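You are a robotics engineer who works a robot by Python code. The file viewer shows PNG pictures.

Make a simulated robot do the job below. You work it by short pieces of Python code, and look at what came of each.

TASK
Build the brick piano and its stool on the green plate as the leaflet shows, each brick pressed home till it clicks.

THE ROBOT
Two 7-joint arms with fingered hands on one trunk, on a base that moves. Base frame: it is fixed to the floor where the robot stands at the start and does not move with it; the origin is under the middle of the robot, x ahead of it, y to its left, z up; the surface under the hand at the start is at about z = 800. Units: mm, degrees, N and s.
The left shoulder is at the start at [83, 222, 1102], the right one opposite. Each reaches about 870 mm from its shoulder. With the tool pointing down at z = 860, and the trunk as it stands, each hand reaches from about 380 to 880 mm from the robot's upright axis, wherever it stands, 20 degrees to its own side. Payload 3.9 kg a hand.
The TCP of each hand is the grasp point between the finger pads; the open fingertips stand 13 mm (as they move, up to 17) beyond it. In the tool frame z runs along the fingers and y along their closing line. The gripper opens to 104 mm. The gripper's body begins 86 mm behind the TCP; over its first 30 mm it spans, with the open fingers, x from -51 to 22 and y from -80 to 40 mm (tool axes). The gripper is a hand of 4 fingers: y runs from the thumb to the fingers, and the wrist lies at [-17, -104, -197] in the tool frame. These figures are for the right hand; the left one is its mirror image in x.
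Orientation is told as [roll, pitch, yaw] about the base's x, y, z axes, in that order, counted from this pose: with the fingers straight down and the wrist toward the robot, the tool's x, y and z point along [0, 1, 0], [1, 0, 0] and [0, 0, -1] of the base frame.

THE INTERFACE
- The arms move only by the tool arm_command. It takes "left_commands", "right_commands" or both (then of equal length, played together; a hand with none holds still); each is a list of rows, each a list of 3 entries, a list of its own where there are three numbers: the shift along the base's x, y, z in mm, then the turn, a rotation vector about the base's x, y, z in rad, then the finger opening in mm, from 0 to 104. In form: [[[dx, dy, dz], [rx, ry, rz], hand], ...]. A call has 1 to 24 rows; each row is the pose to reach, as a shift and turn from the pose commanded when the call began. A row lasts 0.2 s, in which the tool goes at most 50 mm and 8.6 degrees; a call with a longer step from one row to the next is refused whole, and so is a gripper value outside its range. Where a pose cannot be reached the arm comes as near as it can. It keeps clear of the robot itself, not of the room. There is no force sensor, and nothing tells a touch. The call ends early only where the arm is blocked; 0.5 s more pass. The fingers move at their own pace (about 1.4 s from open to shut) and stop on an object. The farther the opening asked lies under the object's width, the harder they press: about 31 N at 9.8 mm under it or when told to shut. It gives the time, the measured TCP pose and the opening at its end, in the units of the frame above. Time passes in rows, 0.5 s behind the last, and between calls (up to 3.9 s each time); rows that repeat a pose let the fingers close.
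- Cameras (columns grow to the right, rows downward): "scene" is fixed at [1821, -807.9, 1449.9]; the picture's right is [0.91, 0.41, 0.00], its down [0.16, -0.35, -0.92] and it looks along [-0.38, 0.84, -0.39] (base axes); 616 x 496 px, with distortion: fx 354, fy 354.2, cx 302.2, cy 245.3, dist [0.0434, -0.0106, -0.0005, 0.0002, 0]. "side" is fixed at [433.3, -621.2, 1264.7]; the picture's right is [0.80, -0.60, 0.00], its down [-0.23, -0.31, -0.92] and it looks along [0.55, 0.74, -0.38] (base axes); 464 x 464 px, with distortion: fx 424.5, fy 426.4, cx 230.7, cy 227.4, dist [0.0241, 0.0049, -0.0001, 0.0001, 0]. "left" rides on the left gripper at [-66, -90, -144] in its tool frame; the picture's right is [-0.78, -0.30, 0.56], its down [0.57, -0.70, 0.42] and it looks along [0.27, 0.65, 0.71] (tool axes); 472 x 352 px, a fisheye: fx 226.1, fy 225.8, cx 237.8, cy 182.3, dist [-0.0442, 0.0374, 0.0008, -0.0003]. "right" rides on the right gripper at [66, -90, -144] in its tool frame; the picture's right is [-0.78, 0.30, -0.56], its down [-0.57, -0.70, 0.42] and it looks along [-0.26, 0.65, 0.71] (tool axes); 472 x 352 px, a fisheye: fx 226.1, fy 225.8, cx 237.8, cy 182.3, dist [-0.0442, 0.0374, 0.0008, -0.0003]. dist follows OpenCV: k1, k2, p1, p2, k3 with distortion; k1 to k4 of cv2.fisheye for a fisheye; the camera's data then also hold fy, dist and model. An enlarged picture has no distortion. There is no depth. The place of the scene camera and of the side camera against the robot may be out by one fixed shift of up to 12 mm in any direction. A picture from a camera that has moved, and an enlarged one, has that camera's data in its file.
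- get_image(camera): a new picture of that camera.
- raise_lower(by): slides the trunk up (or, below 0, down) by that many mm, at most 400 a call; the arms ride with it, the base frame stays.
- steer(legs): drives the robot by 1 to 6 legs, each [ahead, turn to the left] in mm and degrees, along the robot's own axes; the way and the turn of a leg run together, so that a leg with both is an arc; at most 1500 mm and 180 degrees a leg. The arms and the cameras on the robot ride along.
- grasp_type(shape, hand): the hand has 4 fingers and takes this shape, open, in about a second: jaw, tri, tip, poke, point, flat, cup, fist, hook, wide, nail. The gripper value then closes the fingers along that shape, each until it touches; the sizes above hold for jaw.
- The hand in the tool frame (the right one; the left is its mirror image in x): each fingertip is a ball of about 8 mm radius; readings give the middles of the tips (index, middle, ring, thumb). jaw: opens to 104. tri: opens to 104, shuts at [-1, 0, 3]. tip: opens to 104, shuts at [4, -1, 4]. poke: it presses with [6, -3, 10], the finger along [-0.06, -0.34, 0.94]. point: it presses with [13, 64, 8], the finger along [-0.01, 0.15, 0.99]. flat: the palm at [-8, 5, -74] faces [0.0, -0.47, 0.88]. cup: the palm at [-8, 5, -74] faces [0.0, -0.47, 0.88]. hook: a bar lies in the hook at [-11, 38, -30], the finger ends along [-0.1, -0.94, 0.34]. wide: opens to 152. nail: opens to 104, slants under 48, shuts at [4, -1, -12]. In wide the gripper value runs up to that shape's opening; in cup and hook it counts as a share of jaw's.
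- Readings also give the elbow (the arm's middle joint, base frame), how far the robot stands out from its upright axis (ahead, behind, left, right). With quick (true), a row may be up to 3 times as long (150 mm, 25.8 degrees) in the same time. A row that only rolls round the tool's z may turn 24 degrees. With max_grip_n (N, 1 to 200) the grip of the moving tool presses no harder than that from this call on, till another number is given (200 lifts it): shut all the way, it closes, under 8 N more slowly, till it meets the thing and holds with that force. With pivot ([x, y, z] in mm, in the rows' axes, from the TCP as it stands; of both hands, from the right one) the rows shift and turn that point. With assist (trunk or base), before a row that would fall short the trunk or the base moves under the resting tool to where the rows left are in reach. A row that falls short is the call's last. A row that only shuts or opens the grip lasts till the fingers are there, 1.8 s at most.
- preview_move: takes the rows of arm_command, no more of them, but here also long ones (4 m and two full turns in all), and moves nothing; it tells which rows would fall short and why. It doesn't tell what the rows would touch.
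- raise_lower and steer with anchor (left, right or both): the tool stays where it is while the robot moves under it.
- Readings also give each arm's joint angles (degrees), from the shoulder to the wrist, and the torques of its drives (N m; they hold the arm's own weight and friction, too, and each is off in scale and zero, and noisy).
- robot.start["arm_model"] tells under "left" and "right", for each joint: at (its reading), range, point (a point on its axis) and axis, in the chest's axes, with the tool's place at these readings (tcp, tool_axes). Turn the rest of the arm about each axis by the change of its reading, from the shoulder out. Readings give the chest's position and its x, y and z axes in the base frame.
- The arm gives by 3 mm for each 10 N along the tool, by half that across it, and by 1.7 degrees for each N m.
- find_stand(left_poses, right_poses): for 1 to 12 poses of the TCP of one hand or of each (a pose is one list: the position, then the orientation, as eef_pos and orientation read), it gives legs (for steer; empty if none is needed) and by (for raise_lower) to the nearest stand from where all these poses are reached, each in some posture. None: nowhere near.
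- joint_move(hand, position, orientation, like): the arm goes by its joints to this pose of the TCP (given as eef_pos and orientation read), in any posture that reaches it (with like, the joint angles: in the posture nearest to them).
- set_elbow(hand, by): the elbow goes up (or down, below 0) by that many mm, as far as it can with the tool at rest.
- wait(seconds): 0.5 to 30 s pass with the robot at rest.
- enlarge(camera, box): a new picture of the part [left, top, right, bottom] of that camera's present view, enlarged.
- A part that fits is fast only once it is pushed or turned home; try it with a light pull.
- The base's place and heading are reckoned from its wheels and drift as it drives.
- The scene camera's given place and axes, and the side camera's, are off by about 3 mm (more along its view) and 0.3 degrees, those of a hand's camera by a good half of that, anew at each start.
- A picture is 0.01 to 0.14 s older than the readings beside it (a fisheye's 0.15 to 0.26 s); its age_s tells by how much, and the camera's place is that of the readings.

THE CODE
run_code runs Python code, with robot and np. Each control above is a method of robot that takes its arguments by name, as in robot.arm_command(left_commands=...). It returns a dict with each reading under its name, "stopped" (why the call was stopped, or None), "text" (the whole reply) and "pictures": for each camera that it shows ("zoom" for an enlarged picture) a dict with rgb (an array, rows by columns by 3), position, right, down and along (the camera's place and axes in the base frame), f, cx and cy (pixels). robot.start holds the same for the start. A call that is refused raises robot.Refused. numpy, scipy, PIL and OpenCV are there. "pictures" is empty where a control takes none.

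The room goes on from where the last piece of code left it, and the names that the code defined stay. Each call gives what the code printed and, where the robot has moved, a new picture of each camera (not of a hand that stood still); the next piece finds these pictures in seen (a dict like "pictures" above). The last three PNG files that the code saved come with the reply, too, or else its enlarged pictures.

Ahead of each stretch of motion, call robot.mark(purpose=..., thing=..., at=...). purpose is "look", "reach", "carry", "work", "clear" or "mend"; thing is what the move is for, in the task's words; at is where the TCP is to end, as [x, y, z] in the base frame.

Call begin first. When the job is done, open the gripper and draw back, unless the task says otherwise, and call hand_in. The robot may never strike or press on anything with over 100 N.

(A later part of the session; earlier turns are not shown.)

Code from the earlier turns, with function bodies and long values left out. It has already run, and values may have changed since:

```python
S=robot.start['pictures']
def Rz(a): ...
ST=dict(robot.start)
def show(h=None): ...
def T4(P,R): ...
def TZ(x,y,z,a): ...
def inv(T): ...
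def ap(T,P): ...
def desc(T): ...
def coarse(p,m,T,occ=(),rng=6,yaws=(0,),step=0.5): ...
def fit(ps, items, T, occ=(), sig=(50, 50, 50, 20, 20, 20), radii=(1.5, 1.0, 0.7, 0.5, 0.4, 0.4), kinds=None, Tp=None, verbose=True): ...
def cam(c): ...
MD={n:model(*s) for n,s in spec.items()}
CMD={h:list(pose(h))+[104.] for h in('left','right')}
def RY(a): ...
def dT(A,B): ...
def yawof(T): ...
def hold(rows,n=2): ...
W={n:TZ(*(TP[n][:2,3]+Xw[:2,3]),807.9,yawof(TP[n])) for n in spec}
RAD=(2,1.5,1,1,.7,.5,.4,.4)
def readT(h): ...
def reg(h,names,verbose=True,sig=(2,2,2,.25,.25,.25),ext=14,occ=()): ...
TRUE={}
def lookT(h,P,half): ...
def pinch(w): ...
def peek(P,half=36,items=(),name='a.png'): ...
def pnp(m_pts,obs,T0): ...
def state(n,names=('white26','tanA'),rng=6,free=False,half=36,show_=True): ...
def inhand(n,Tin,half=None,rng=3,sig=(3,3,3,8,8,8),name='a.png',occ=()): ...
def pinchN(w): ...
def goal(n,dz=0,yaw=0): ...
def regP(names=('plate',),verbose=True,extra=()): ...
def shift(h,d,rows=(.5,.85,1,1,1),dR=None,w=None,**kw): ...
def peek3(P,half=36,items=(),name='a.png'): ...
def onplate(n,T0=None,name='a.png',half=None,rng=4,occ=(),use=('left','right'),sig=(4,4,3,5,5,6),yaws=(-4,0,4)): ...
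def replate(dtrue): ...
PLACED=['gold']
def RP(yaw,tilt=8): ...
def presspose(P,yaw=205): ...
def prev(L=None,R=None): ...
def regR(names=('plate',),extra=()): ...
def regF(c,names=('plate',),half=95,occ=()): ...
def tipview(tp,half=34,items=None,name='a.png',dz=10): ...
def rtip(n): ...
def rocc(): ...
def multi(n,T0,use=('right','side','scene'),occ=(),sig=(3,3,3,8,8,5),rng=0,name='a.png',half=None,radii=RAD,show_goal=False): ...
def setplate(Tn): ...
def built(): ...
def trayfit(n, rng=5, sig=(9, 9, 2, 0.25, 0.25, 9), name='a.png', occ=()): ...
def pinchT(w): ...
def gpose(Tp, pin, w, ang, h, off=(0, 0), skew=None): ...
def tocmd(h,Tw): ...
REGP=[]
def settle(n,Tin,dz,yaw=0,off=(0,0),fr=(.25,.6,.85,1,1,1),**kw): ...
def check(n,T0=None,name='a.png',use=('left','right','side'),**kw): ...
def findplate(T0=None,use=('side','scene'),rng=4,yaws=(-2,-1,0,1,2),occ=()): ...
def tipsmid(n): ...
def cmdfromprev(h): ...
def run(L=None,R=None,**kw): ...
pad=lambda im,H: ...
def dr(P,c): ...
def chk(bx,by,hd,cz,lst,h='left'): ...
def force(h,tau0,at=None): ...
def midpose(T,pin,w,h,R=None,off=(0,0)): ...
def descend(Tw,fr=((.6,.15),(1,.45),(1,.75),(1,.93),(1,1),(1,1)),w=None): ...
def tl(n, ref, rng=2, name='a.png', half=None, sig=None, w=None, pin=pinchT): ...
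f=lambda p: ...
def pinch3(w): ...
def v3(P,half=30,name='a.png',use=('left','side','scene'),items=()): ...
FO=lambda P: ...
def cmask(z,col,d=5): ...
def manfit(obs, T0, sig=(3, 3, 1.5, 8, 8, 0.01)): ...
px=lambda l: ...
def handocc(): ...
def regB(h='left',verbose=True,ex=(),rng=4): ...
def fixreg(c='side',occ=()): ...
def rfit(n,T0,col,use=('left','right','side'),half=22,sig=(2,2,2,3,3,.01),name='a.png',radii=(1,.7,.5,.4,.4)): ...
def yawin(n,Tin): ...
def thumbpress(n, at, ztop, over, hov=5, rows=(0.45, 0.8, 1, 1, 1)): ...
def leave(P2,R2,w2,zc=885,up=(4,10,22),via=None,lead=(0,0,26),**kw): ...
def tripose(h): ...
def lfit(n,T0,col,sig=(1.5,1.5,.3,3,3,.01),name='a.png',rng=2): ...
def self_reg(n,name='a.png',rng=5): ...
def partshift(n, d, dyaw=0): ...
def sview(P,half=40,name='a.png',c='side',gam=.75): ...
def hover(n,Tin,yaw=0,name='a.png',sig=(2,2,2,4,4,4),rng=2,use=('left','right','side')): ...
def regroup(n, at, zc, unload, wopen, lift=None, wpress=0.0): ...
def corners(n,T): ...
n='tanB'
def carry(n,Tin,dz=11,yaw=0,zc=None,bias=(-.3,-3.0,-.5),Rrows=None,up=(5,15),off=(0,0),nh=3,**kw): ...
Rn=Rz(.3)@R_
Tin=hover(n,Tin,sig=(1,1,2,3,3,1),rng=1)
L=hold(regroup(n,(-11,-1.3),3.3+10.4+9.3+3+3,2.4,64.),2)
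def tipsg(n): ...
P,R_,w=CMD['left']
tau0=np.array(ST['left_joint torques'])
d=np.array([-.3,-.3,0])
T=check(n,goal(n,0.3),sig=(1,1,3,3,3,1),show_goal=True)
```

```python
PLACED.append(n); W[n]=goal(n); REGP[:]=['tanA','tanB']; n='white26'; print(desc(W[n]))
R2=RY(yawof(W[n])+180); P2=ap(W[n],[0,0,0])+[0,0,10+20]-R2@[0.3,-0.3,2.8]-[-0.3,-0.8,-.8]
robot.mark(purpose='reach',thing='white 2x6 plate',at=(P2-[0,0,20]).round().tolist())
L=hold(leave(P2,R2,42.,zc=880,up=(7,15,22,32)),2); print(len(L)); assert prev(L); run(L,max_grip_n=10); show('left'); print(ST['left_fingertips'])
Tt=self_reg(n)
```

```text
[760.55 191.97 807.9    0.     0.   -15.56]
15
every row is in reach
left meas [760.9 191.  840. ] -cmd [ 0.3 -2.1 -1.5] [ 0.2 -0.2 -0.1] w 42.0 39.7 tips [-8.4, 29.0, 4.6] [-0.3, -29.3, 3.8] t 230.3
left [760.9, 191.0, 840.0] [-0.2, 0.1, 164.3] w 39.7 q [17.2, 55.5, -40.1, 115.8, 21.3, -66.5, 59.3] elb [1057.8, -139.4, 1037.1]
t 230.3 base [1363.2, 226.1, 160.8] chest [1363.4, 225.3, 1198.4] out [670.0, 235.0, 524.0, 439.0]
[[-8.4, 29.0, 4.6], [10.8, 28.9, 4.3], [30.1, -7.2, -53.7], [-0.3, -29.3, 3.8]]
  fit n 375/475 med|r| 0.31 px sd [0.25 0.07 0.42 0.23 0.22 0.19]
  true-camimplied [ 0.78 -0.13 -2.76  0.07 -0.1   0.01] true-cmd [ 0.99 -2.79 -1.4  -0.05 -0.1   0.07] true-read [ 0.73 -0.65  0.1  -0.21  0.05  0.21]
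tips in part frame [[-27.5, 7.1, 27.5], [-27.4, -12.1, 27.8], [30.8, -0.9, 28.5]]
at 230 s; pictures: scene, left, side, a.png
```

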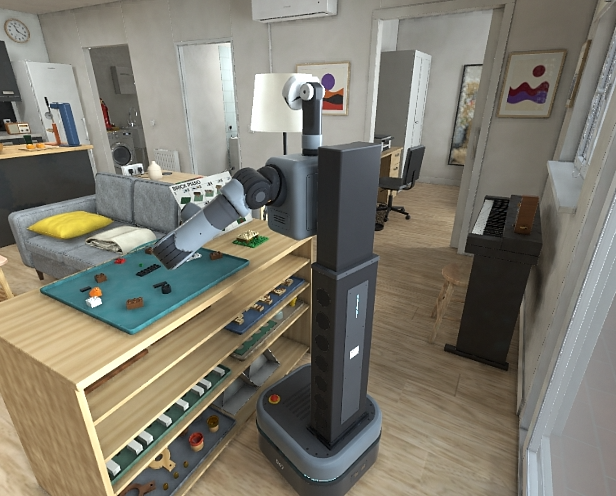

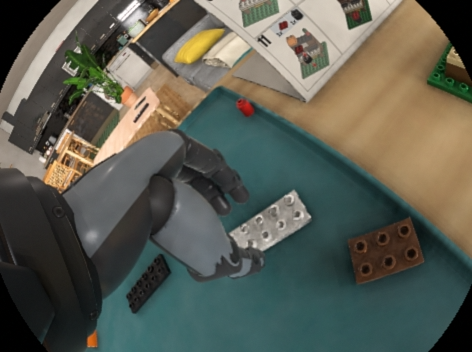

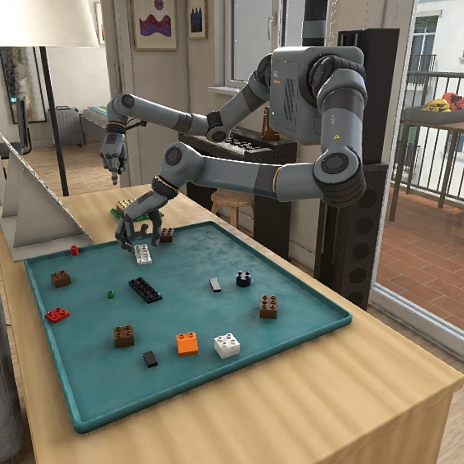

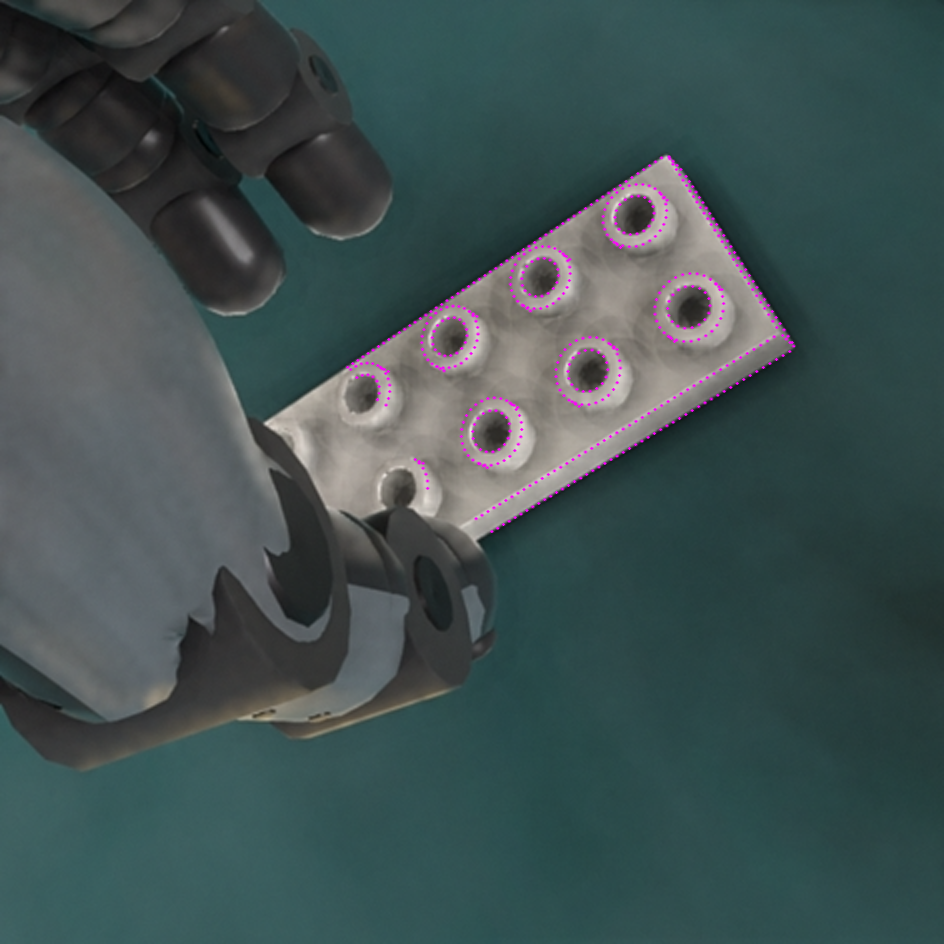

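```python
L=descend(partshift(n,[-1.6,0.2,-19.6],0),fr=((.8,.25),(1,.6),(1,.88),(1,1),(1,1))); run(L); run([(L[-1][0],L[-1][1],0.)]*6,max_grip_n=4); print(ST['left_fingertips'])
oc=[(handocc(),readT('left'))]; reg('left',['b23a'],occ=oc,sig=(6,6,3,.25,.25,.25))
Tin=inhand(n,inv(TRUE['left'])@W[n],name='b.png'); print(ap(inv(Tin),np.array(ST['left_fingertips'])[[0,1,3]]).round(1).tolist())
z=sview(W[n][:3,3]+[0,0,10],52)
```

```text
step [ -1.5   0.6 -19.6]
left meas [759.1 193.9 821.8] -cmd [-0.1  0.1 -0.1] [ 0.2 -0.2 -0.1] w 42.0 39.7 tips [-8.4, 29.0, 4.6] [-0.3, -29.3, 3.8] t 231.6
left meas [758.5 194.3 824. ] -cmd [-0.7  0.5  2.1] [ 0.2 -0.1 -0.1] w 0.0 24.5 tips [-7.9, 19.4, 3.0] [-0.2, -19.1, 2.4] t 233.3
[[-7.9, 19.4, 3.0], [11.1, 18.8, 4.4], [29.3, -6.0, -60.0], [-0.2, -19.1, 2.4]]
  fit n 449/451 med|r| 0.28 px sd [0.07 0.09 0.24 0.21 0.18 0.1 ]
  true-camimplied [-0.36 -0.07 -2.66  0.05 -0.14  0.2 ] true-cmd [-0.22 -0.48 -0.43  0.   -0.2   0.14] true-read [ 0.44 -1.02 -2.53 -0.19 -0.14  0.28]
  fit n 316/393 med|r| 0.35 px sd [0.37 0.11 0.59 0.56 0.56 0.29]
white26 [758.64 192.48 806.94  -0.34   0.44 -14.94] slip in tool axes [ 0.02  1.99  0.95 -0.44  0.34 -0.62] tips [[-19.3, 8.8, 11.4], [19.1, 0.8, 12.3]]
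[[-19.3, 8.8, 11.4], [-18.9, -10.1, 9.9], [19.1, 0.8, 12.3]]
at 233 s; pictures: scene, left, side, b.png, a.png
```

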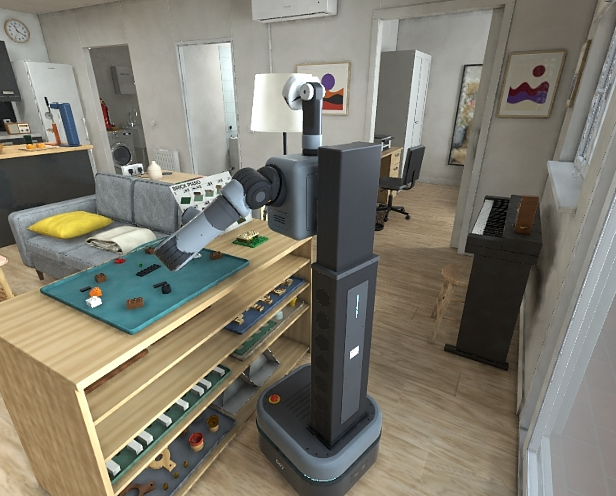

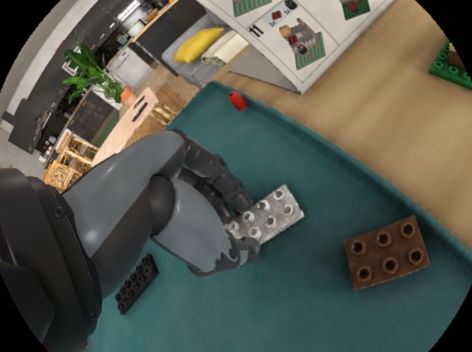

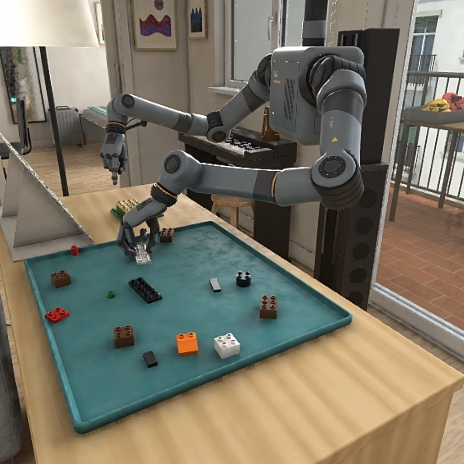

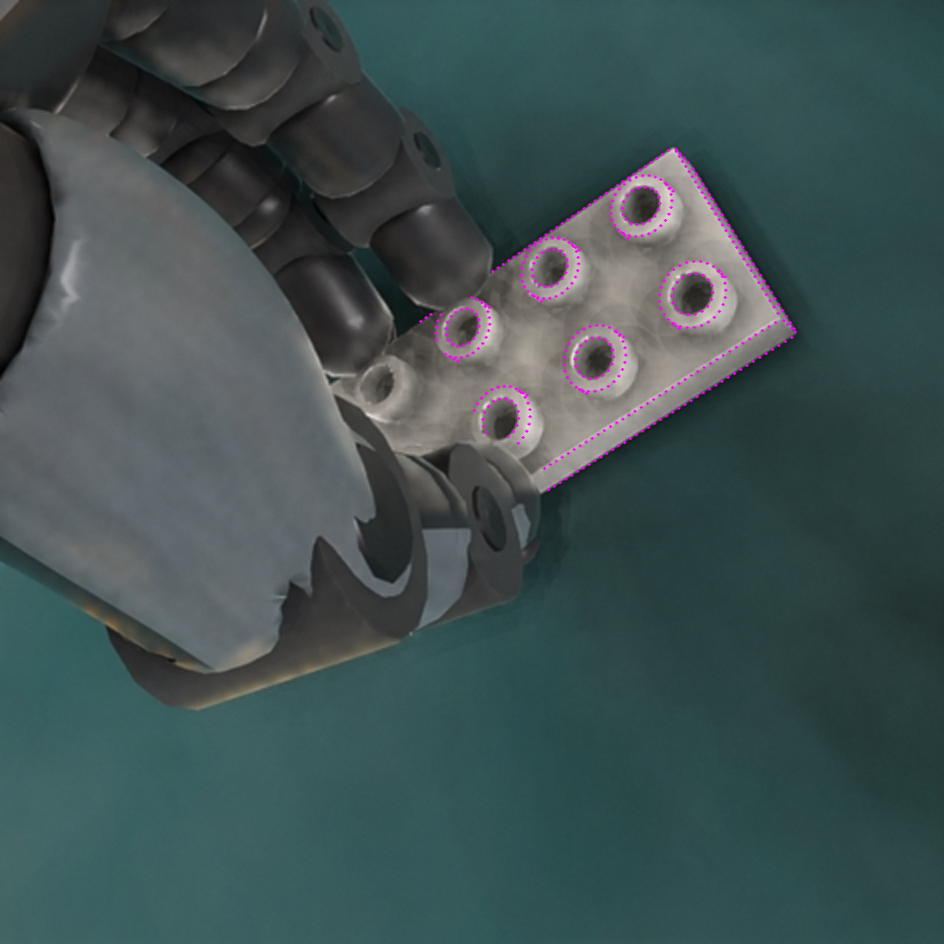

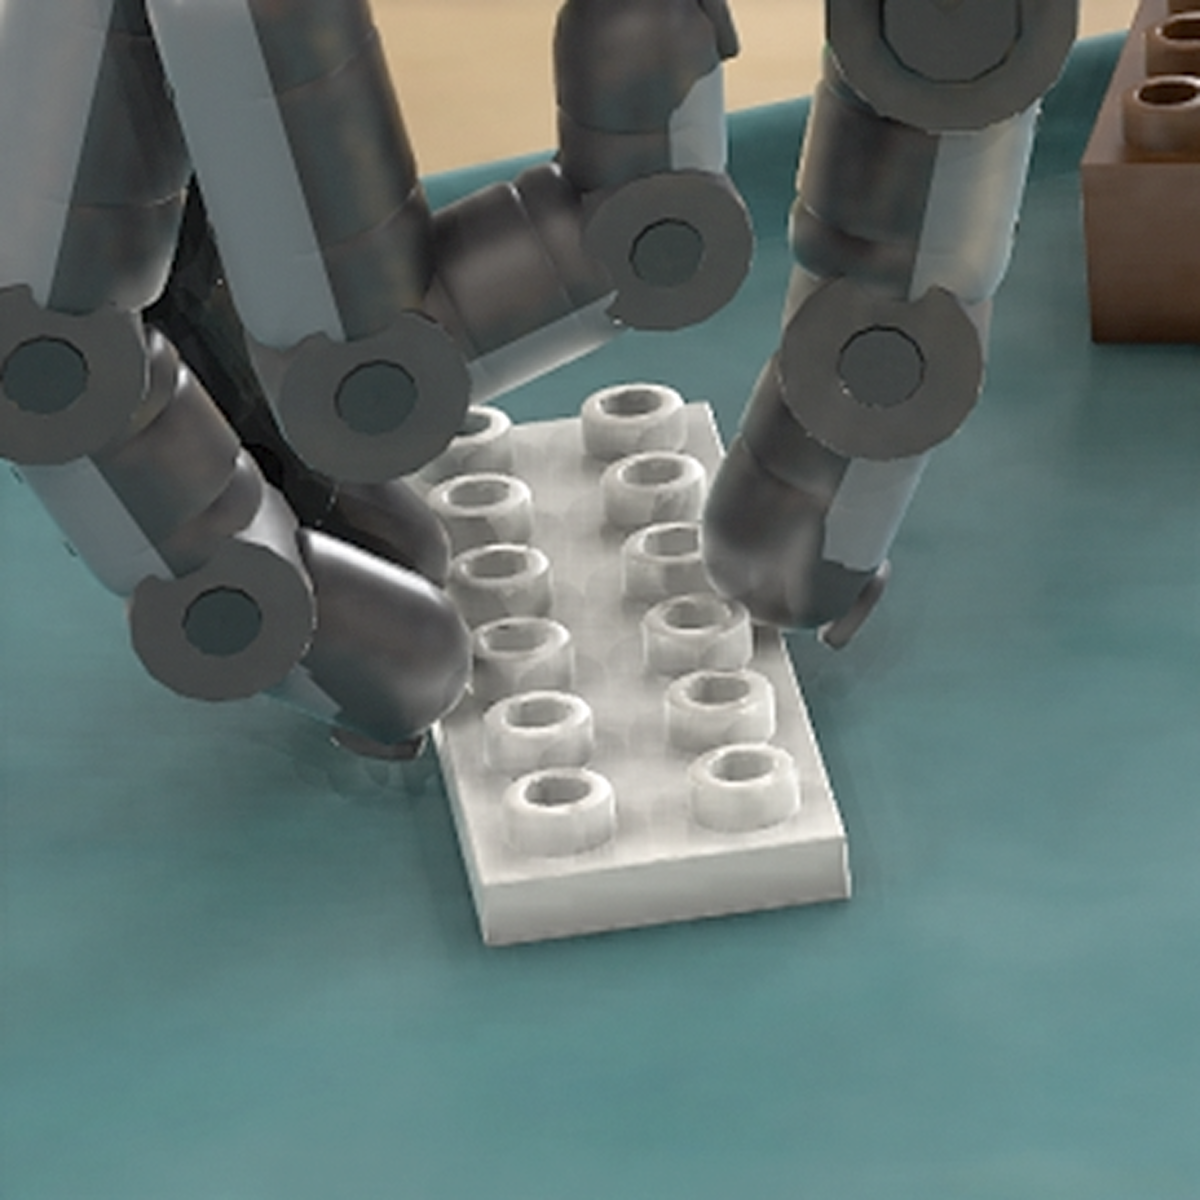

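```python
shift('left',[0,0,-.7],rows=(1,1,1)); print(ST['left_fingertips'])
oc=[(handocc(),readT('left'))]; reg('left',['b23a'],occ=oc,sig=(6,6,3,.25,.25,.25))
Tin=inhand(n,Tin,name=None); print(ap(inv(Tin),np.array(ST['left_fingertips'])[[0,1,3]]).round(1).tolist())
z=sview(W[n][:3,3]+[0,0,10],45)
```

```text
left meas [758.5 194.2 823.9] -cmd [-0.7  0.4  2.7] [ 0.   0.  -0.1] w 0.0 24.5 tips [-7.9, 19.4, 3.0] [-0.2, -19.1, 2.4] t 234.0
[[-7.9, 19.4, 3.0], [11.1, 18.8, 4.4], [29.3, -6.0, -60.0], [-0.2, -19.1, 2.4]]
  fit n 448/451 med|r| 0.26 px sd [0.06 0.09 0.24 0.21 0.18 0.1 ]
  true-camimplied [-0.38 -0.04 -2.58  0.05 -0.15  0.19] true-cmd [-0.21 -0.55  0.22  0.05 -0.15  0.1 ] true-read [ 0.45 -0.99 -2.48  0.05 -0.15  0.23]
  fit n 314/394 med|r| 0.32 px sd [0.35 0.11 0.55 0.54 0.54 0.28]
white26 [758.62 192.49 806.88  -0.33   0.31 -14.95] slip in tool axes [-0.06  0.04  0.01  0.19  0.02 -0.04] tips [[-19.2, 8.8, 11.5], [19.2, 0.7, 12.3]]
[[-19.2, 8.8, 11.5], [-18.8, -10.2, 9.9], [19.2, 0.7, 12.3]]
at 234 s; pictures: scene, side, a.png
```

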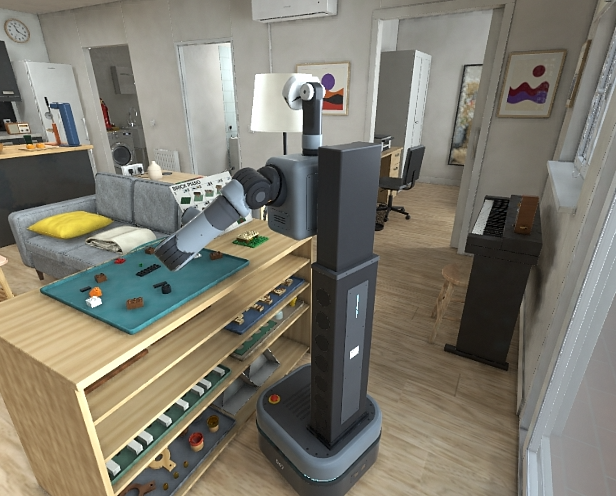

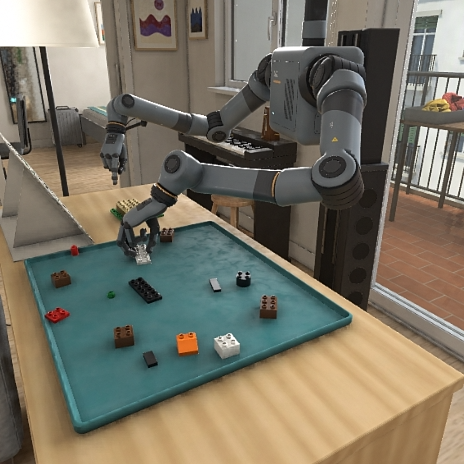

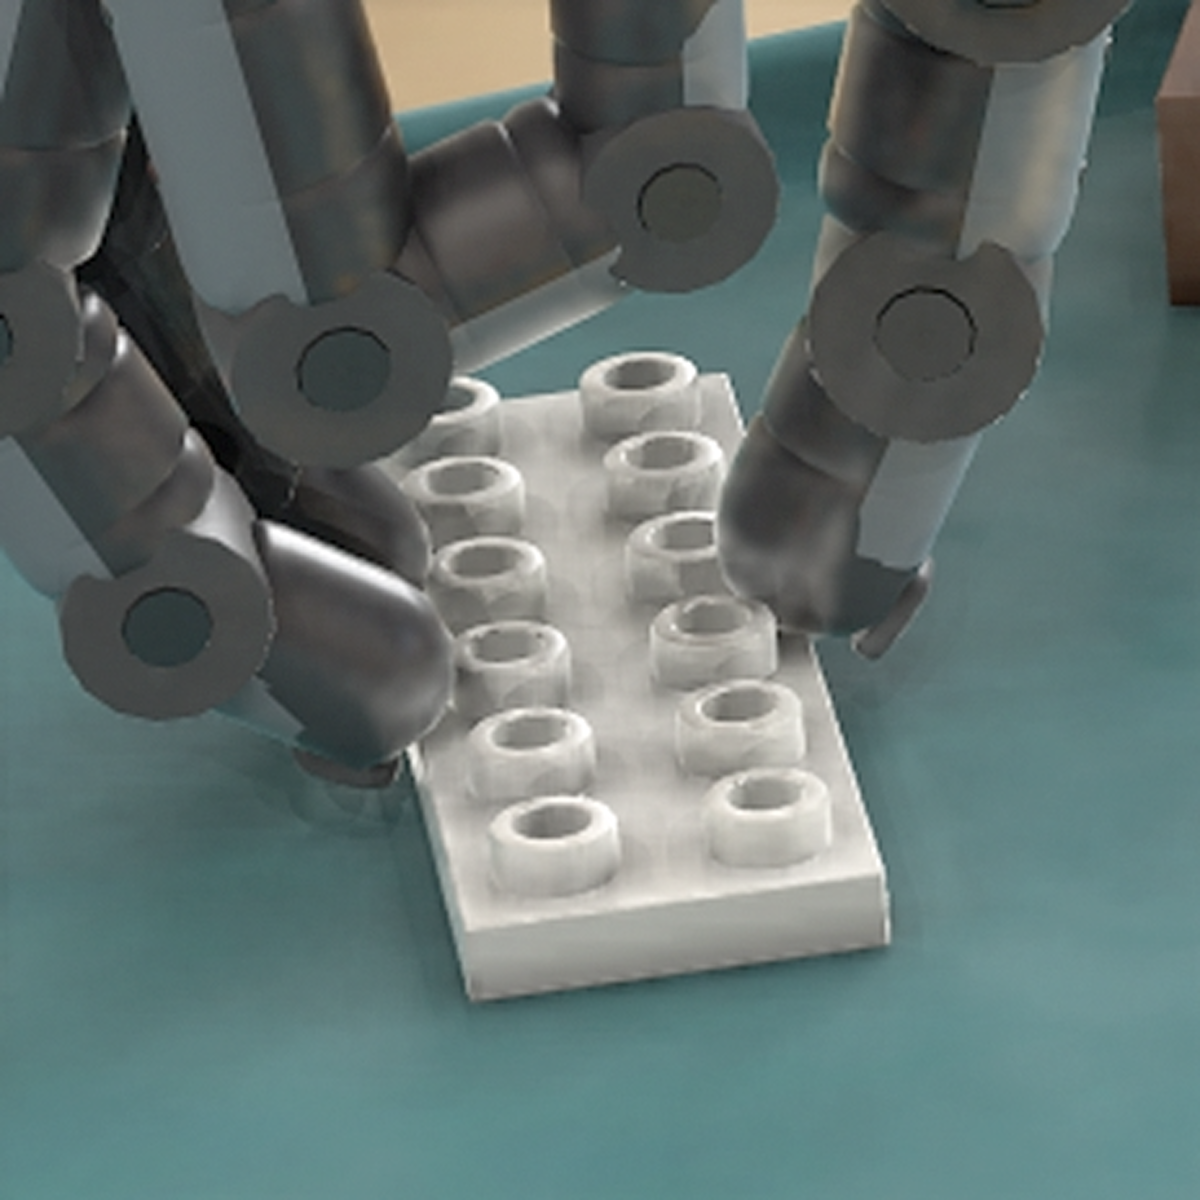

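```python
robot.mark(purpose='carry',thing='white 2x6 plate',at=goal(n,14)[:3,3].round().tolist())
P,R_,w=CMD['left']; run([(P+[0,0,z],R_,w) for z in(1.2,2,2.4,2.8,4,7,11,14,14,14)]); print(ST['left_fingertips'])
oc=[(handocc(),readT('left'))]; reg('left',['b23a'],occ=oc,sig=(6,6,3,.25,.25,.25))
Tin=inhand(n,Tin,name='b.png'); print(ap(inv(Tin),np.array(ST['left_fingertips'])[[0,1,3]]).round(1).tolist())
z=sview(W[n][:3,3]+[0,0,16],45)
```

```text
left meas [759.1 194.1 835.8] -cmd [-0.1  0.3  0.6] [ 0.2 -0.2 -0. ] w 0.0 0.1 tips [-6.9, 7.5, 5.5] [0.1, -8.0, 3.2] t 236.5
[[-6.9, 7.5, 5.5], [11.2, 6.1, 4.1], [30.2, -6.6, -54.5], [0.1, -8.0, 3.2]]
  fit n 449/451 med|r| 0.28 px sd [0.07 0.09 0.25 0.21 0.18 0.1 ]
  true-camimplied [ 0.84 -0.12 -3.01  0.01 -0.2   0.13] true-cmd [-0.13 -0.97 -1.26 -0.02 -0.19  0.17] true-read [-0.07 -1.31 -1.86 -0.18 -0.04  0.21]
  fit n 219/445 med|r| 0.70 px sd [0.6  0.14 1.06 0.73 0.8  0.35]
white26 [763.13 192.84 817.92  -1.32  -7.89 -11.93] slip in tool axes [-1.93 -4.05  1.5   8.17  0.64 -2.88] tips [[-9.5, 6.2, 12.1], [5.7, -1.8, 12.1]]
[[-9.5, 6.2, 12.1], [-9.0, -12.0, 13.0], [5.7, -1.8, 12.1]]
at 236 s; pictures: scene, left, side, b.png, a.png
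```

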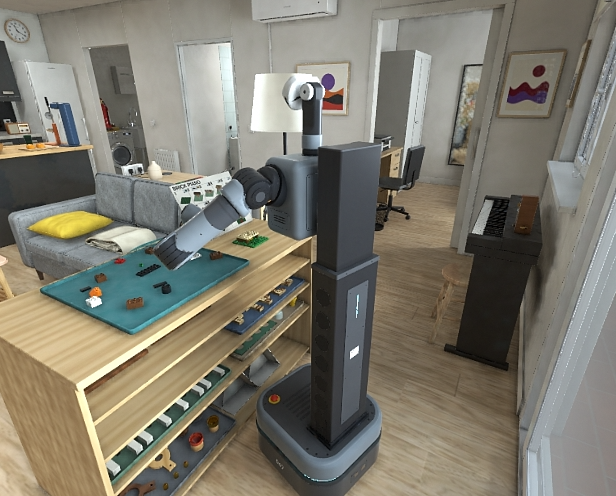

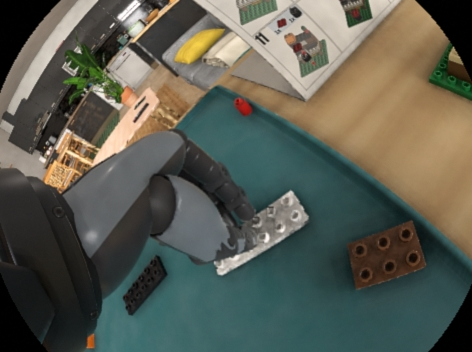

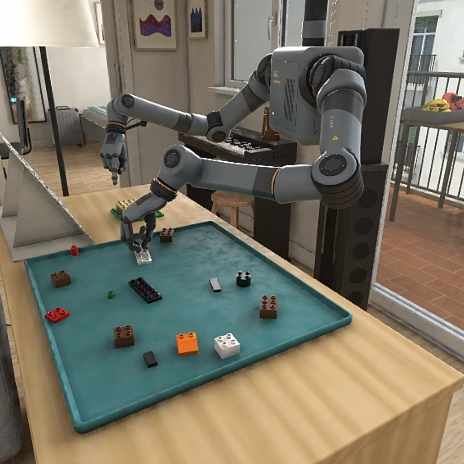

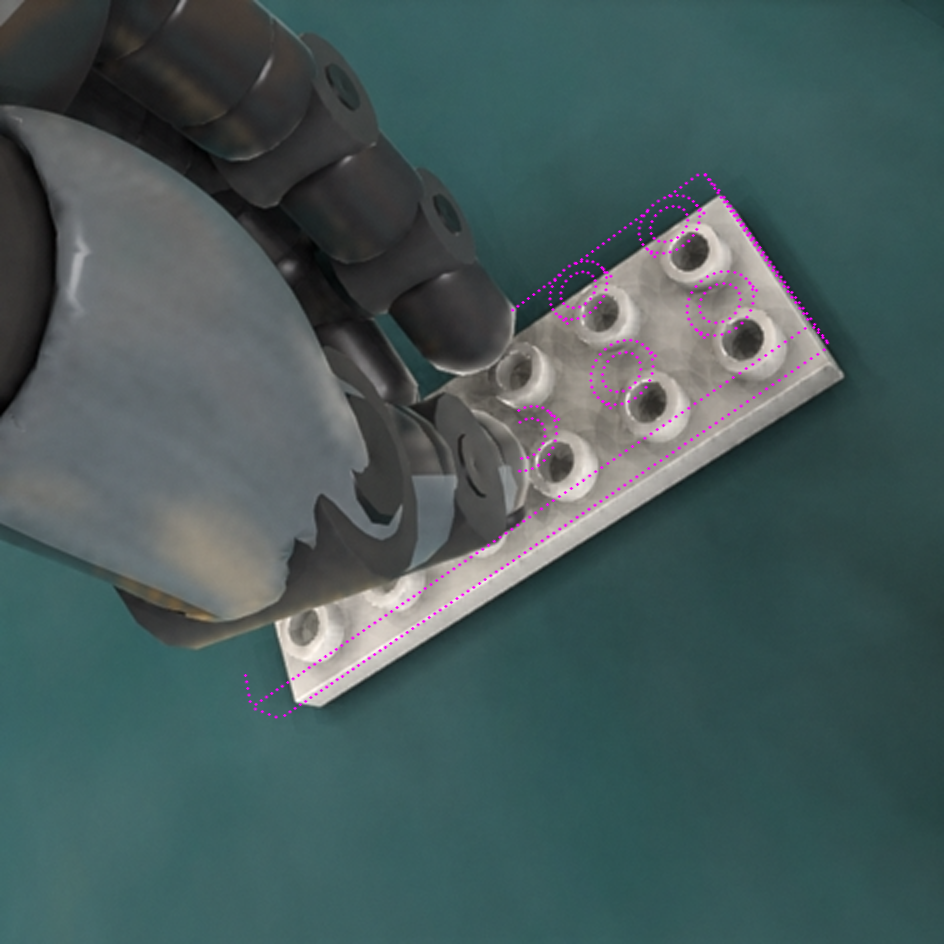

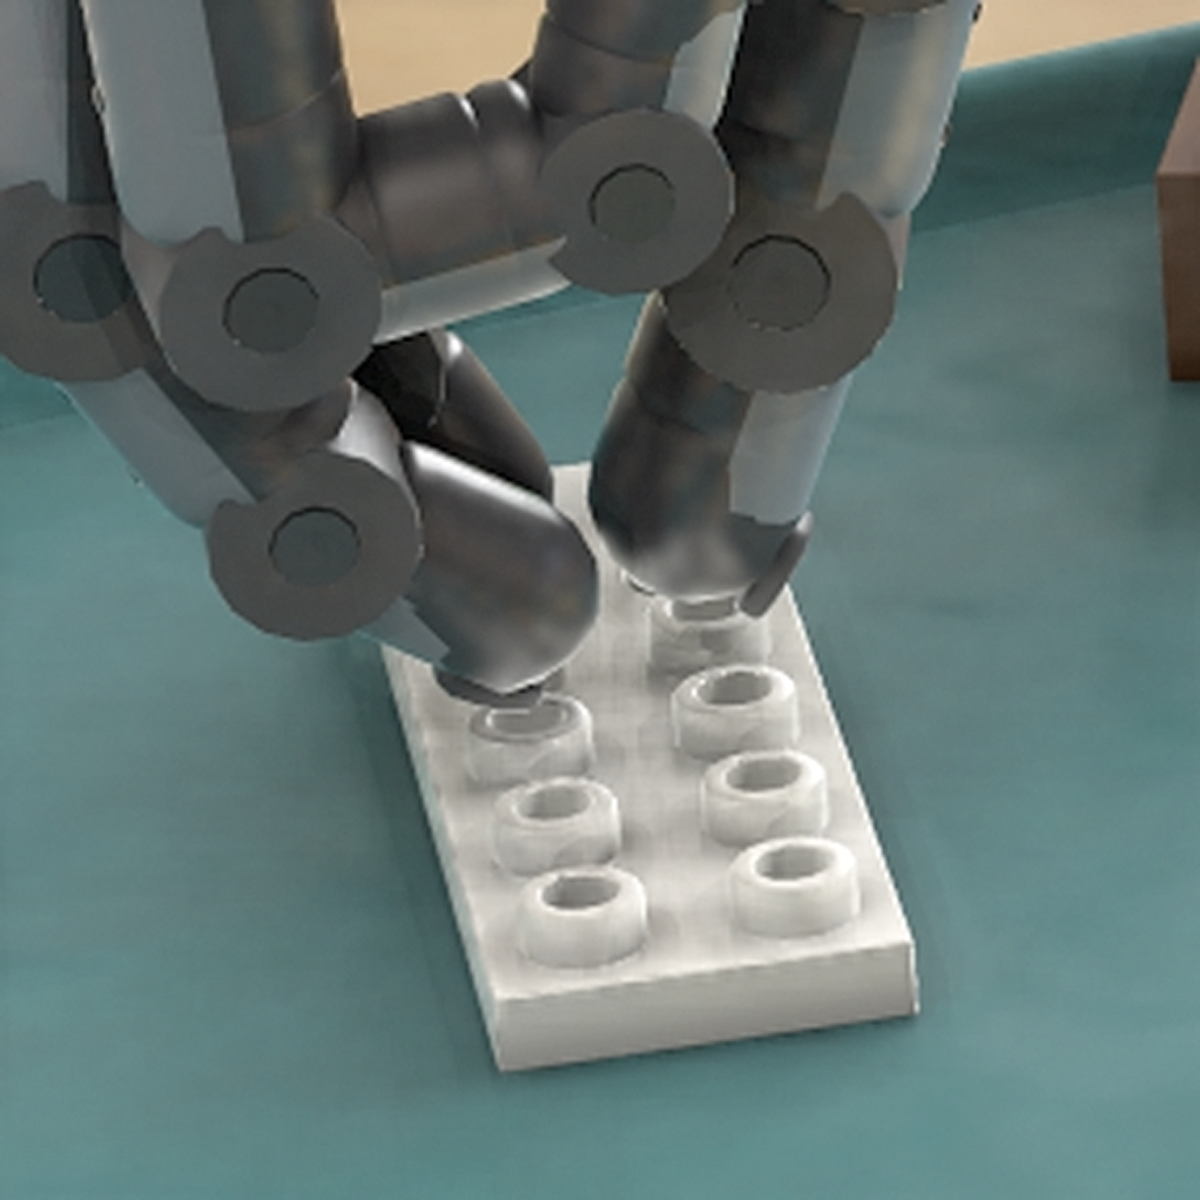

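```python
Tt=TRUE['left']; a=lookT('left',W[n][:3,3]+[0,0,4],64); oc=[(handocc(),Tt)]
T=coarse(a,MD[n],W[n],occ=oc,rng=4,yaws=(-2,0,2)); T=fit(a,MD[n],T,occ=oc,sig=(9,9,.1,.1,.1,9),radii=RAD); print(desc(T),dT(T,W[n])); W[n]=TZ(T[0,3],T[1,3],807.9,yawof(T))
robot.mark(purpose='mend',thing='white 2x6 plate',at=(W[n][:3,3]+[0,0,12]).round().tolist())
Rw=RY(yawof(W[n])+180); Tw=T4(W[n][:3,3]+[0,0,8.6]-Rw@[0.4,0.2,3.4],Rw); Pc,Rc=tocmd('left',Tw); P,R_,w=CMD['left']; print(Pc-P)
run([(P,R_,38.),(P+(Pc-P)*[.7,.7,.1],Rc,38.),(P+(Pc-P)*[1,1,.45],Rc,38.),(P+(Pc-P)*[1,1,.8],Rc,38.),(Pc,Rc,38.),(Pc,Rc,38.),(Pc,Rc,38.)])
oc=[(handocc(),readT('left'))]; reg('left',['b23a'],occ=oc,sig=(6,6,3,.25,.25,.25)); print(ap(inv(W[n])@TRUE['left'],np.array(ST['left_fingertips'])[[0,1,3]]).round(1).tolist())
z=sview(W[n][:3,3]+[0,0,10],45)
```

```text
fit n 443/522 med|r| 0.46 px sd [0.08 0.06 0.1  0.1  0.1  0.11]
[760.82 192.48 807.88  -0.01  -0.01 -14.58] [ 0.27  0.51 -0.02 -0.01 -0.    0.99]
[  2.084511     0.02712282 -14.03744987]
left meas [760.8 193.9 821.2] -cmd [-0.4  0.1  0. ] [ 0.1 -0.3 -0.1] w 38.0 36.5 tips [-8.7, 27.1, 3.5] [-0.2, -28.1, 2.7] t 238.8
  fit n 446/451 med|r| 0.24 px sd [0.06 0.08 0.23 0.21 0.18 0.1 ]
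  true-camimplied [-0.6  -0.71 -1.26  0.05 -0.14  0.14] true-cmd [-0.89 -0.52 -1.56  0.02 -0.35  0.18] true-read [-0.45 -0.63 -1.6  -0.04 -0.04  0.23]
[[-27.7, 9.3, 8.1], [-27.1, -10.2, 7.8], [27.5, 0.8, 9.1]]
at 239 s; pictures: scene, left, side, a.png
```

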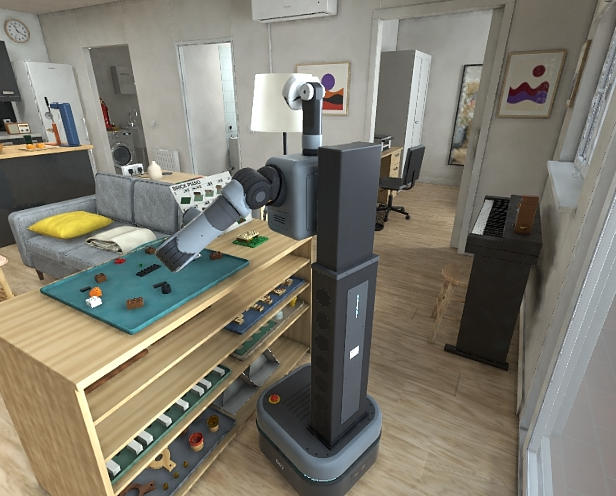

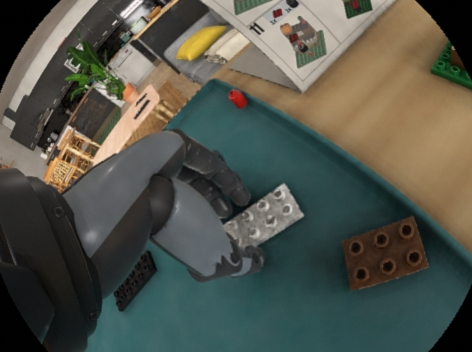

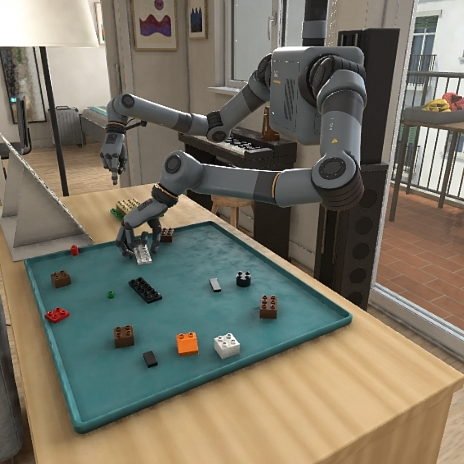

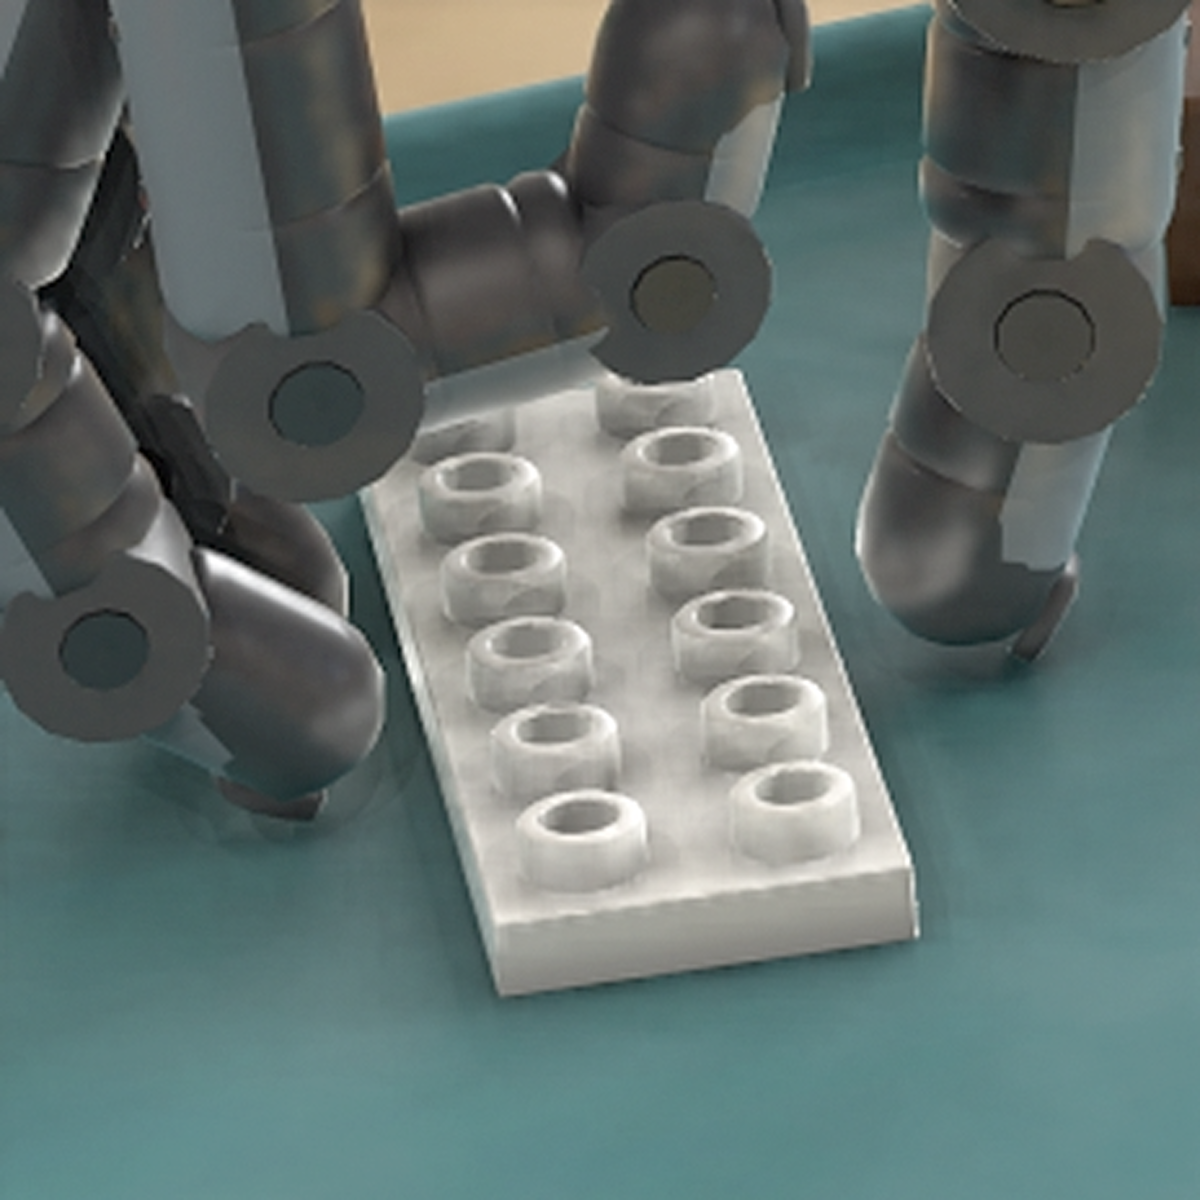

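```python
P,R_,w=CMD['left']; run([(P+[0,-.3,0],R_,0.)]*7,max_grip_n=6); print(ST['left_fingertips'])
oc=[(handocc(),readT('left'))]; reg('left',['b23a'],occ=oc,sig=(6,6,3,.25,.25,.25))
Tin=inhand(n,inv(TRUE['left'])@W[n],name=None,sig=(3,3,.3,3,3,8)); print(ap(inv(Tin),np.array(ST['left_fingertips'])[[0,1,3]]).round(1).tolist())
z=sview(W[n][:3,3]+[0,0,10],45)
```

```text
left meas [760.5 194.2 821.7] -cmd [-0.7  0.7  0.5] [ 0.1 -0.  -0.1] w 0.0 15.8 tips [-7.9, 13.1, 3.2] [0.6, -16.8, 2.4] t 240.7
[[-7.9, 13.1, 3.2], [10.7, 16.8, 3.9], [30.3, -7.3, -61.3], [0.6, -16.8, 2.4]]
  fit n 448/451 med|r| 0.26 px sd [0.07 0.09 0.24 0.21 0.18 0.1 ]
  true-camimplied [-1.17  0.11 -2.12  0.02 -0.19  0.16] true-cmd [-0.43 -0.92 -0.24 -0.02 -0.2   0.24] true-read [ 0.31 -1.63 -0.78 -0.16 -0.18  0.3 ]
  fit n 294/371 med|r| 0.32 px sd [0.22 0.1  0.27 0.46 0.55 0.27]
white26 [763.2  191.27 807.84  -0.81   0.09 -14.16] slip in tool axes [ 0.58 -2.61  0.06 -0.09  0.81 -0.41] tips [[-15.7, 8.5, 10.0], [14.1, -0.2, 10.7]]
[[-15.7, 8.5, 10.0], [-19.5, -10.1, 9.0], [14.1, -0.2, 10.7]]
at 241 s; pictures: scene, left, side, a.png
```

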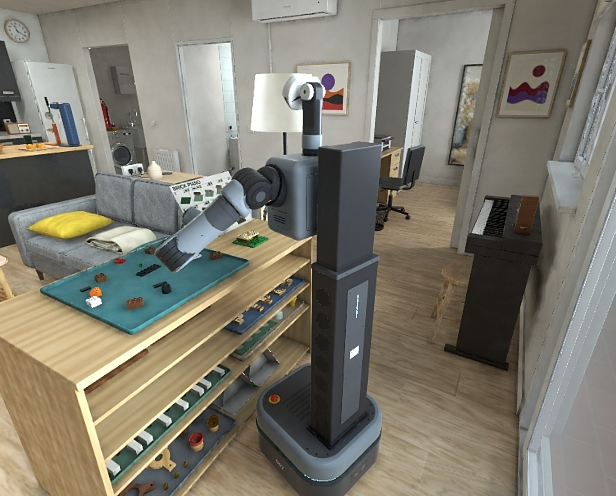

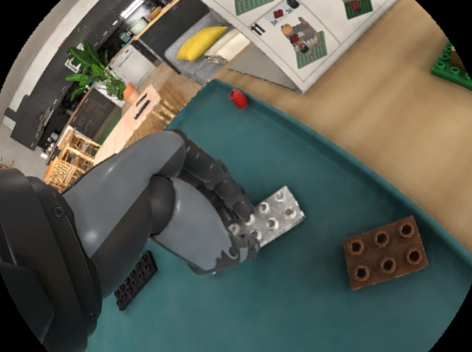

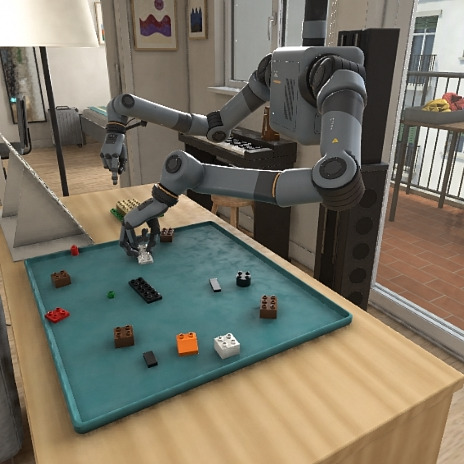

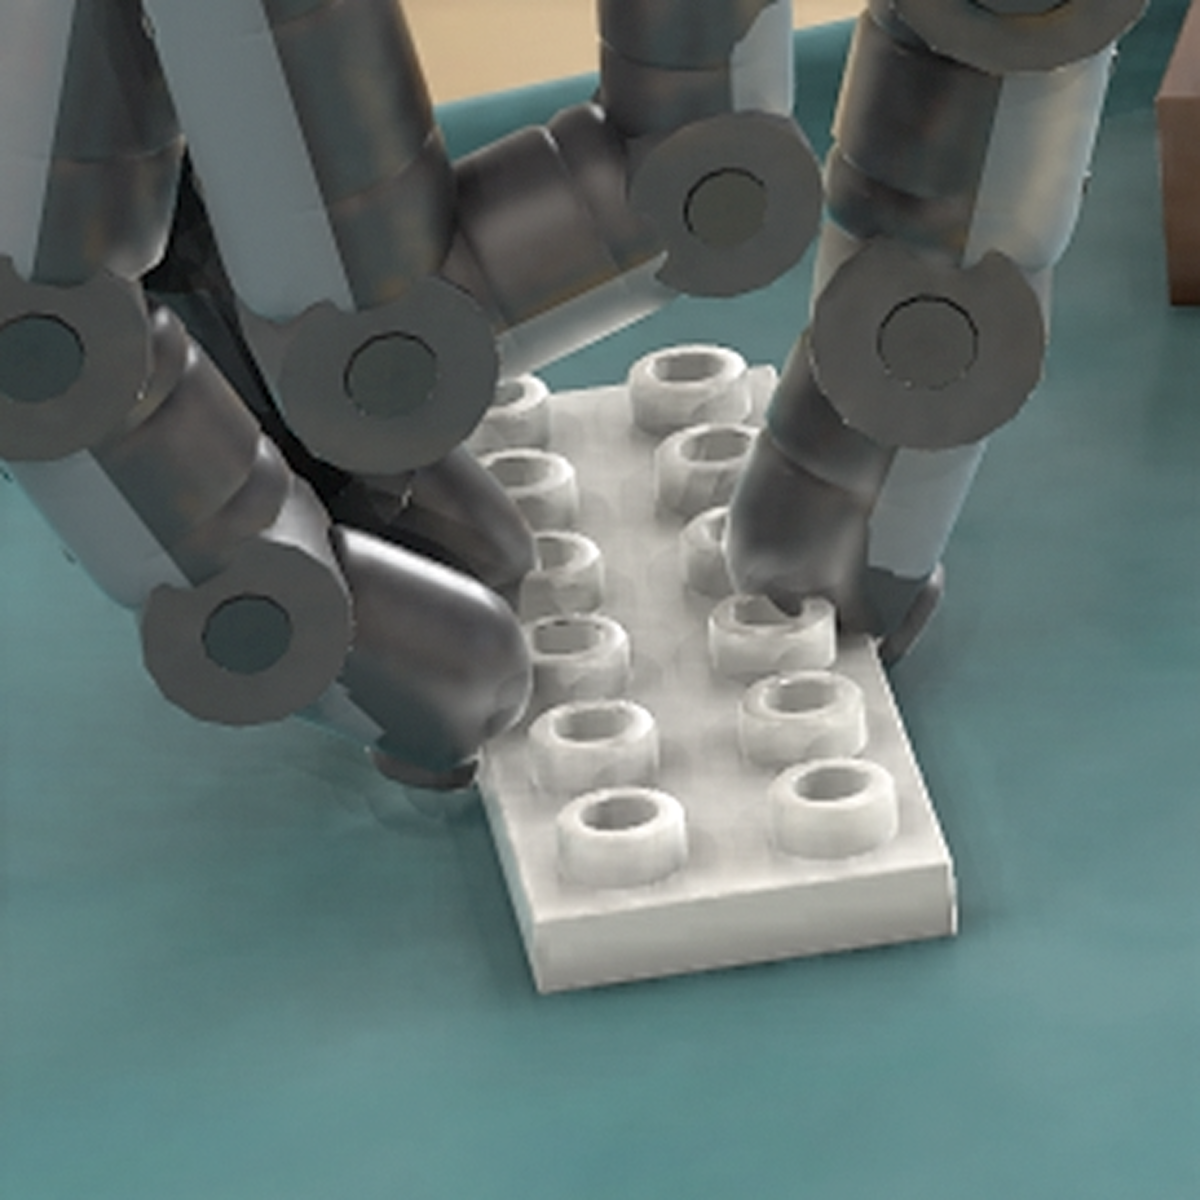

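```python
robot.mark(purpose='carry',thing='white 2x6 plate',at=goal(n,14)[:3,3].round().tolist())
shift('left',[0,0,14],rows=(.15,.4,.7,1,1)); print(ST['left_fingertips'])
oc=[(handocc(),readT('left'))]; reg('left',['b23a'],occ=oc,sig=(6,6,3,.25,.25,.25))
Tin=inhand(n,Tin,name='b.png'); print(ap(inv(Tin),np.array(ST['left_fingertips'])[[0,1,3]]).round(1).tolist())
z=sview(W[n][:3,3]+[0,0,16],45)
```

```text
left meas [762.  194.  834.9] -cmd [ 0.8  0.5 -0.3] [-0.  -0.2 -0.1] w 0.0 15.3 tips [-8.3, 12.0, 4.2] [0.6, -16.8, 2.4] t 241.8
[[-8.3, 12.0, 4.2], [10.7, 16.8, 3.9], [30.4, -4.8, -65.2], [0.6, -16.8, 2.4]]
  fit n 446/451 med|r| 0.27 px sd [0.06 0.09 0.24 0.21 0.18 0.1 ]
  true-camimplied [-0.11 -0.96 -5.79  0.03 -0.18  0.14] true-cmd [ 0.11 -1.32 -5.53 -0.17 -0.38  0.25] true-read [-0.65 -1.83 -5.27 -0.15 -0.19  0.3 ]
  fit n 295/368 med|r| 0.27 px sd [0.39 0.11 0.67 0.62 0.57 0.3 ]
white26 [763.94 190.84 816.17  -0.51  -1.51 -14.99] slip in tool axes [-0.04 -0.15  0.39  1.39 -0.39  0.82] tips [[-14.6, 8.7, 9.7], [14.3, 0.1, 10.8]]
[[-14.6, 8.7, 9.7], [-19.3, -10.3, 9.9], [14.3, 0.1, 10.8]]
at 242 s; pictures: scene, left, side, b.png, a.png
```

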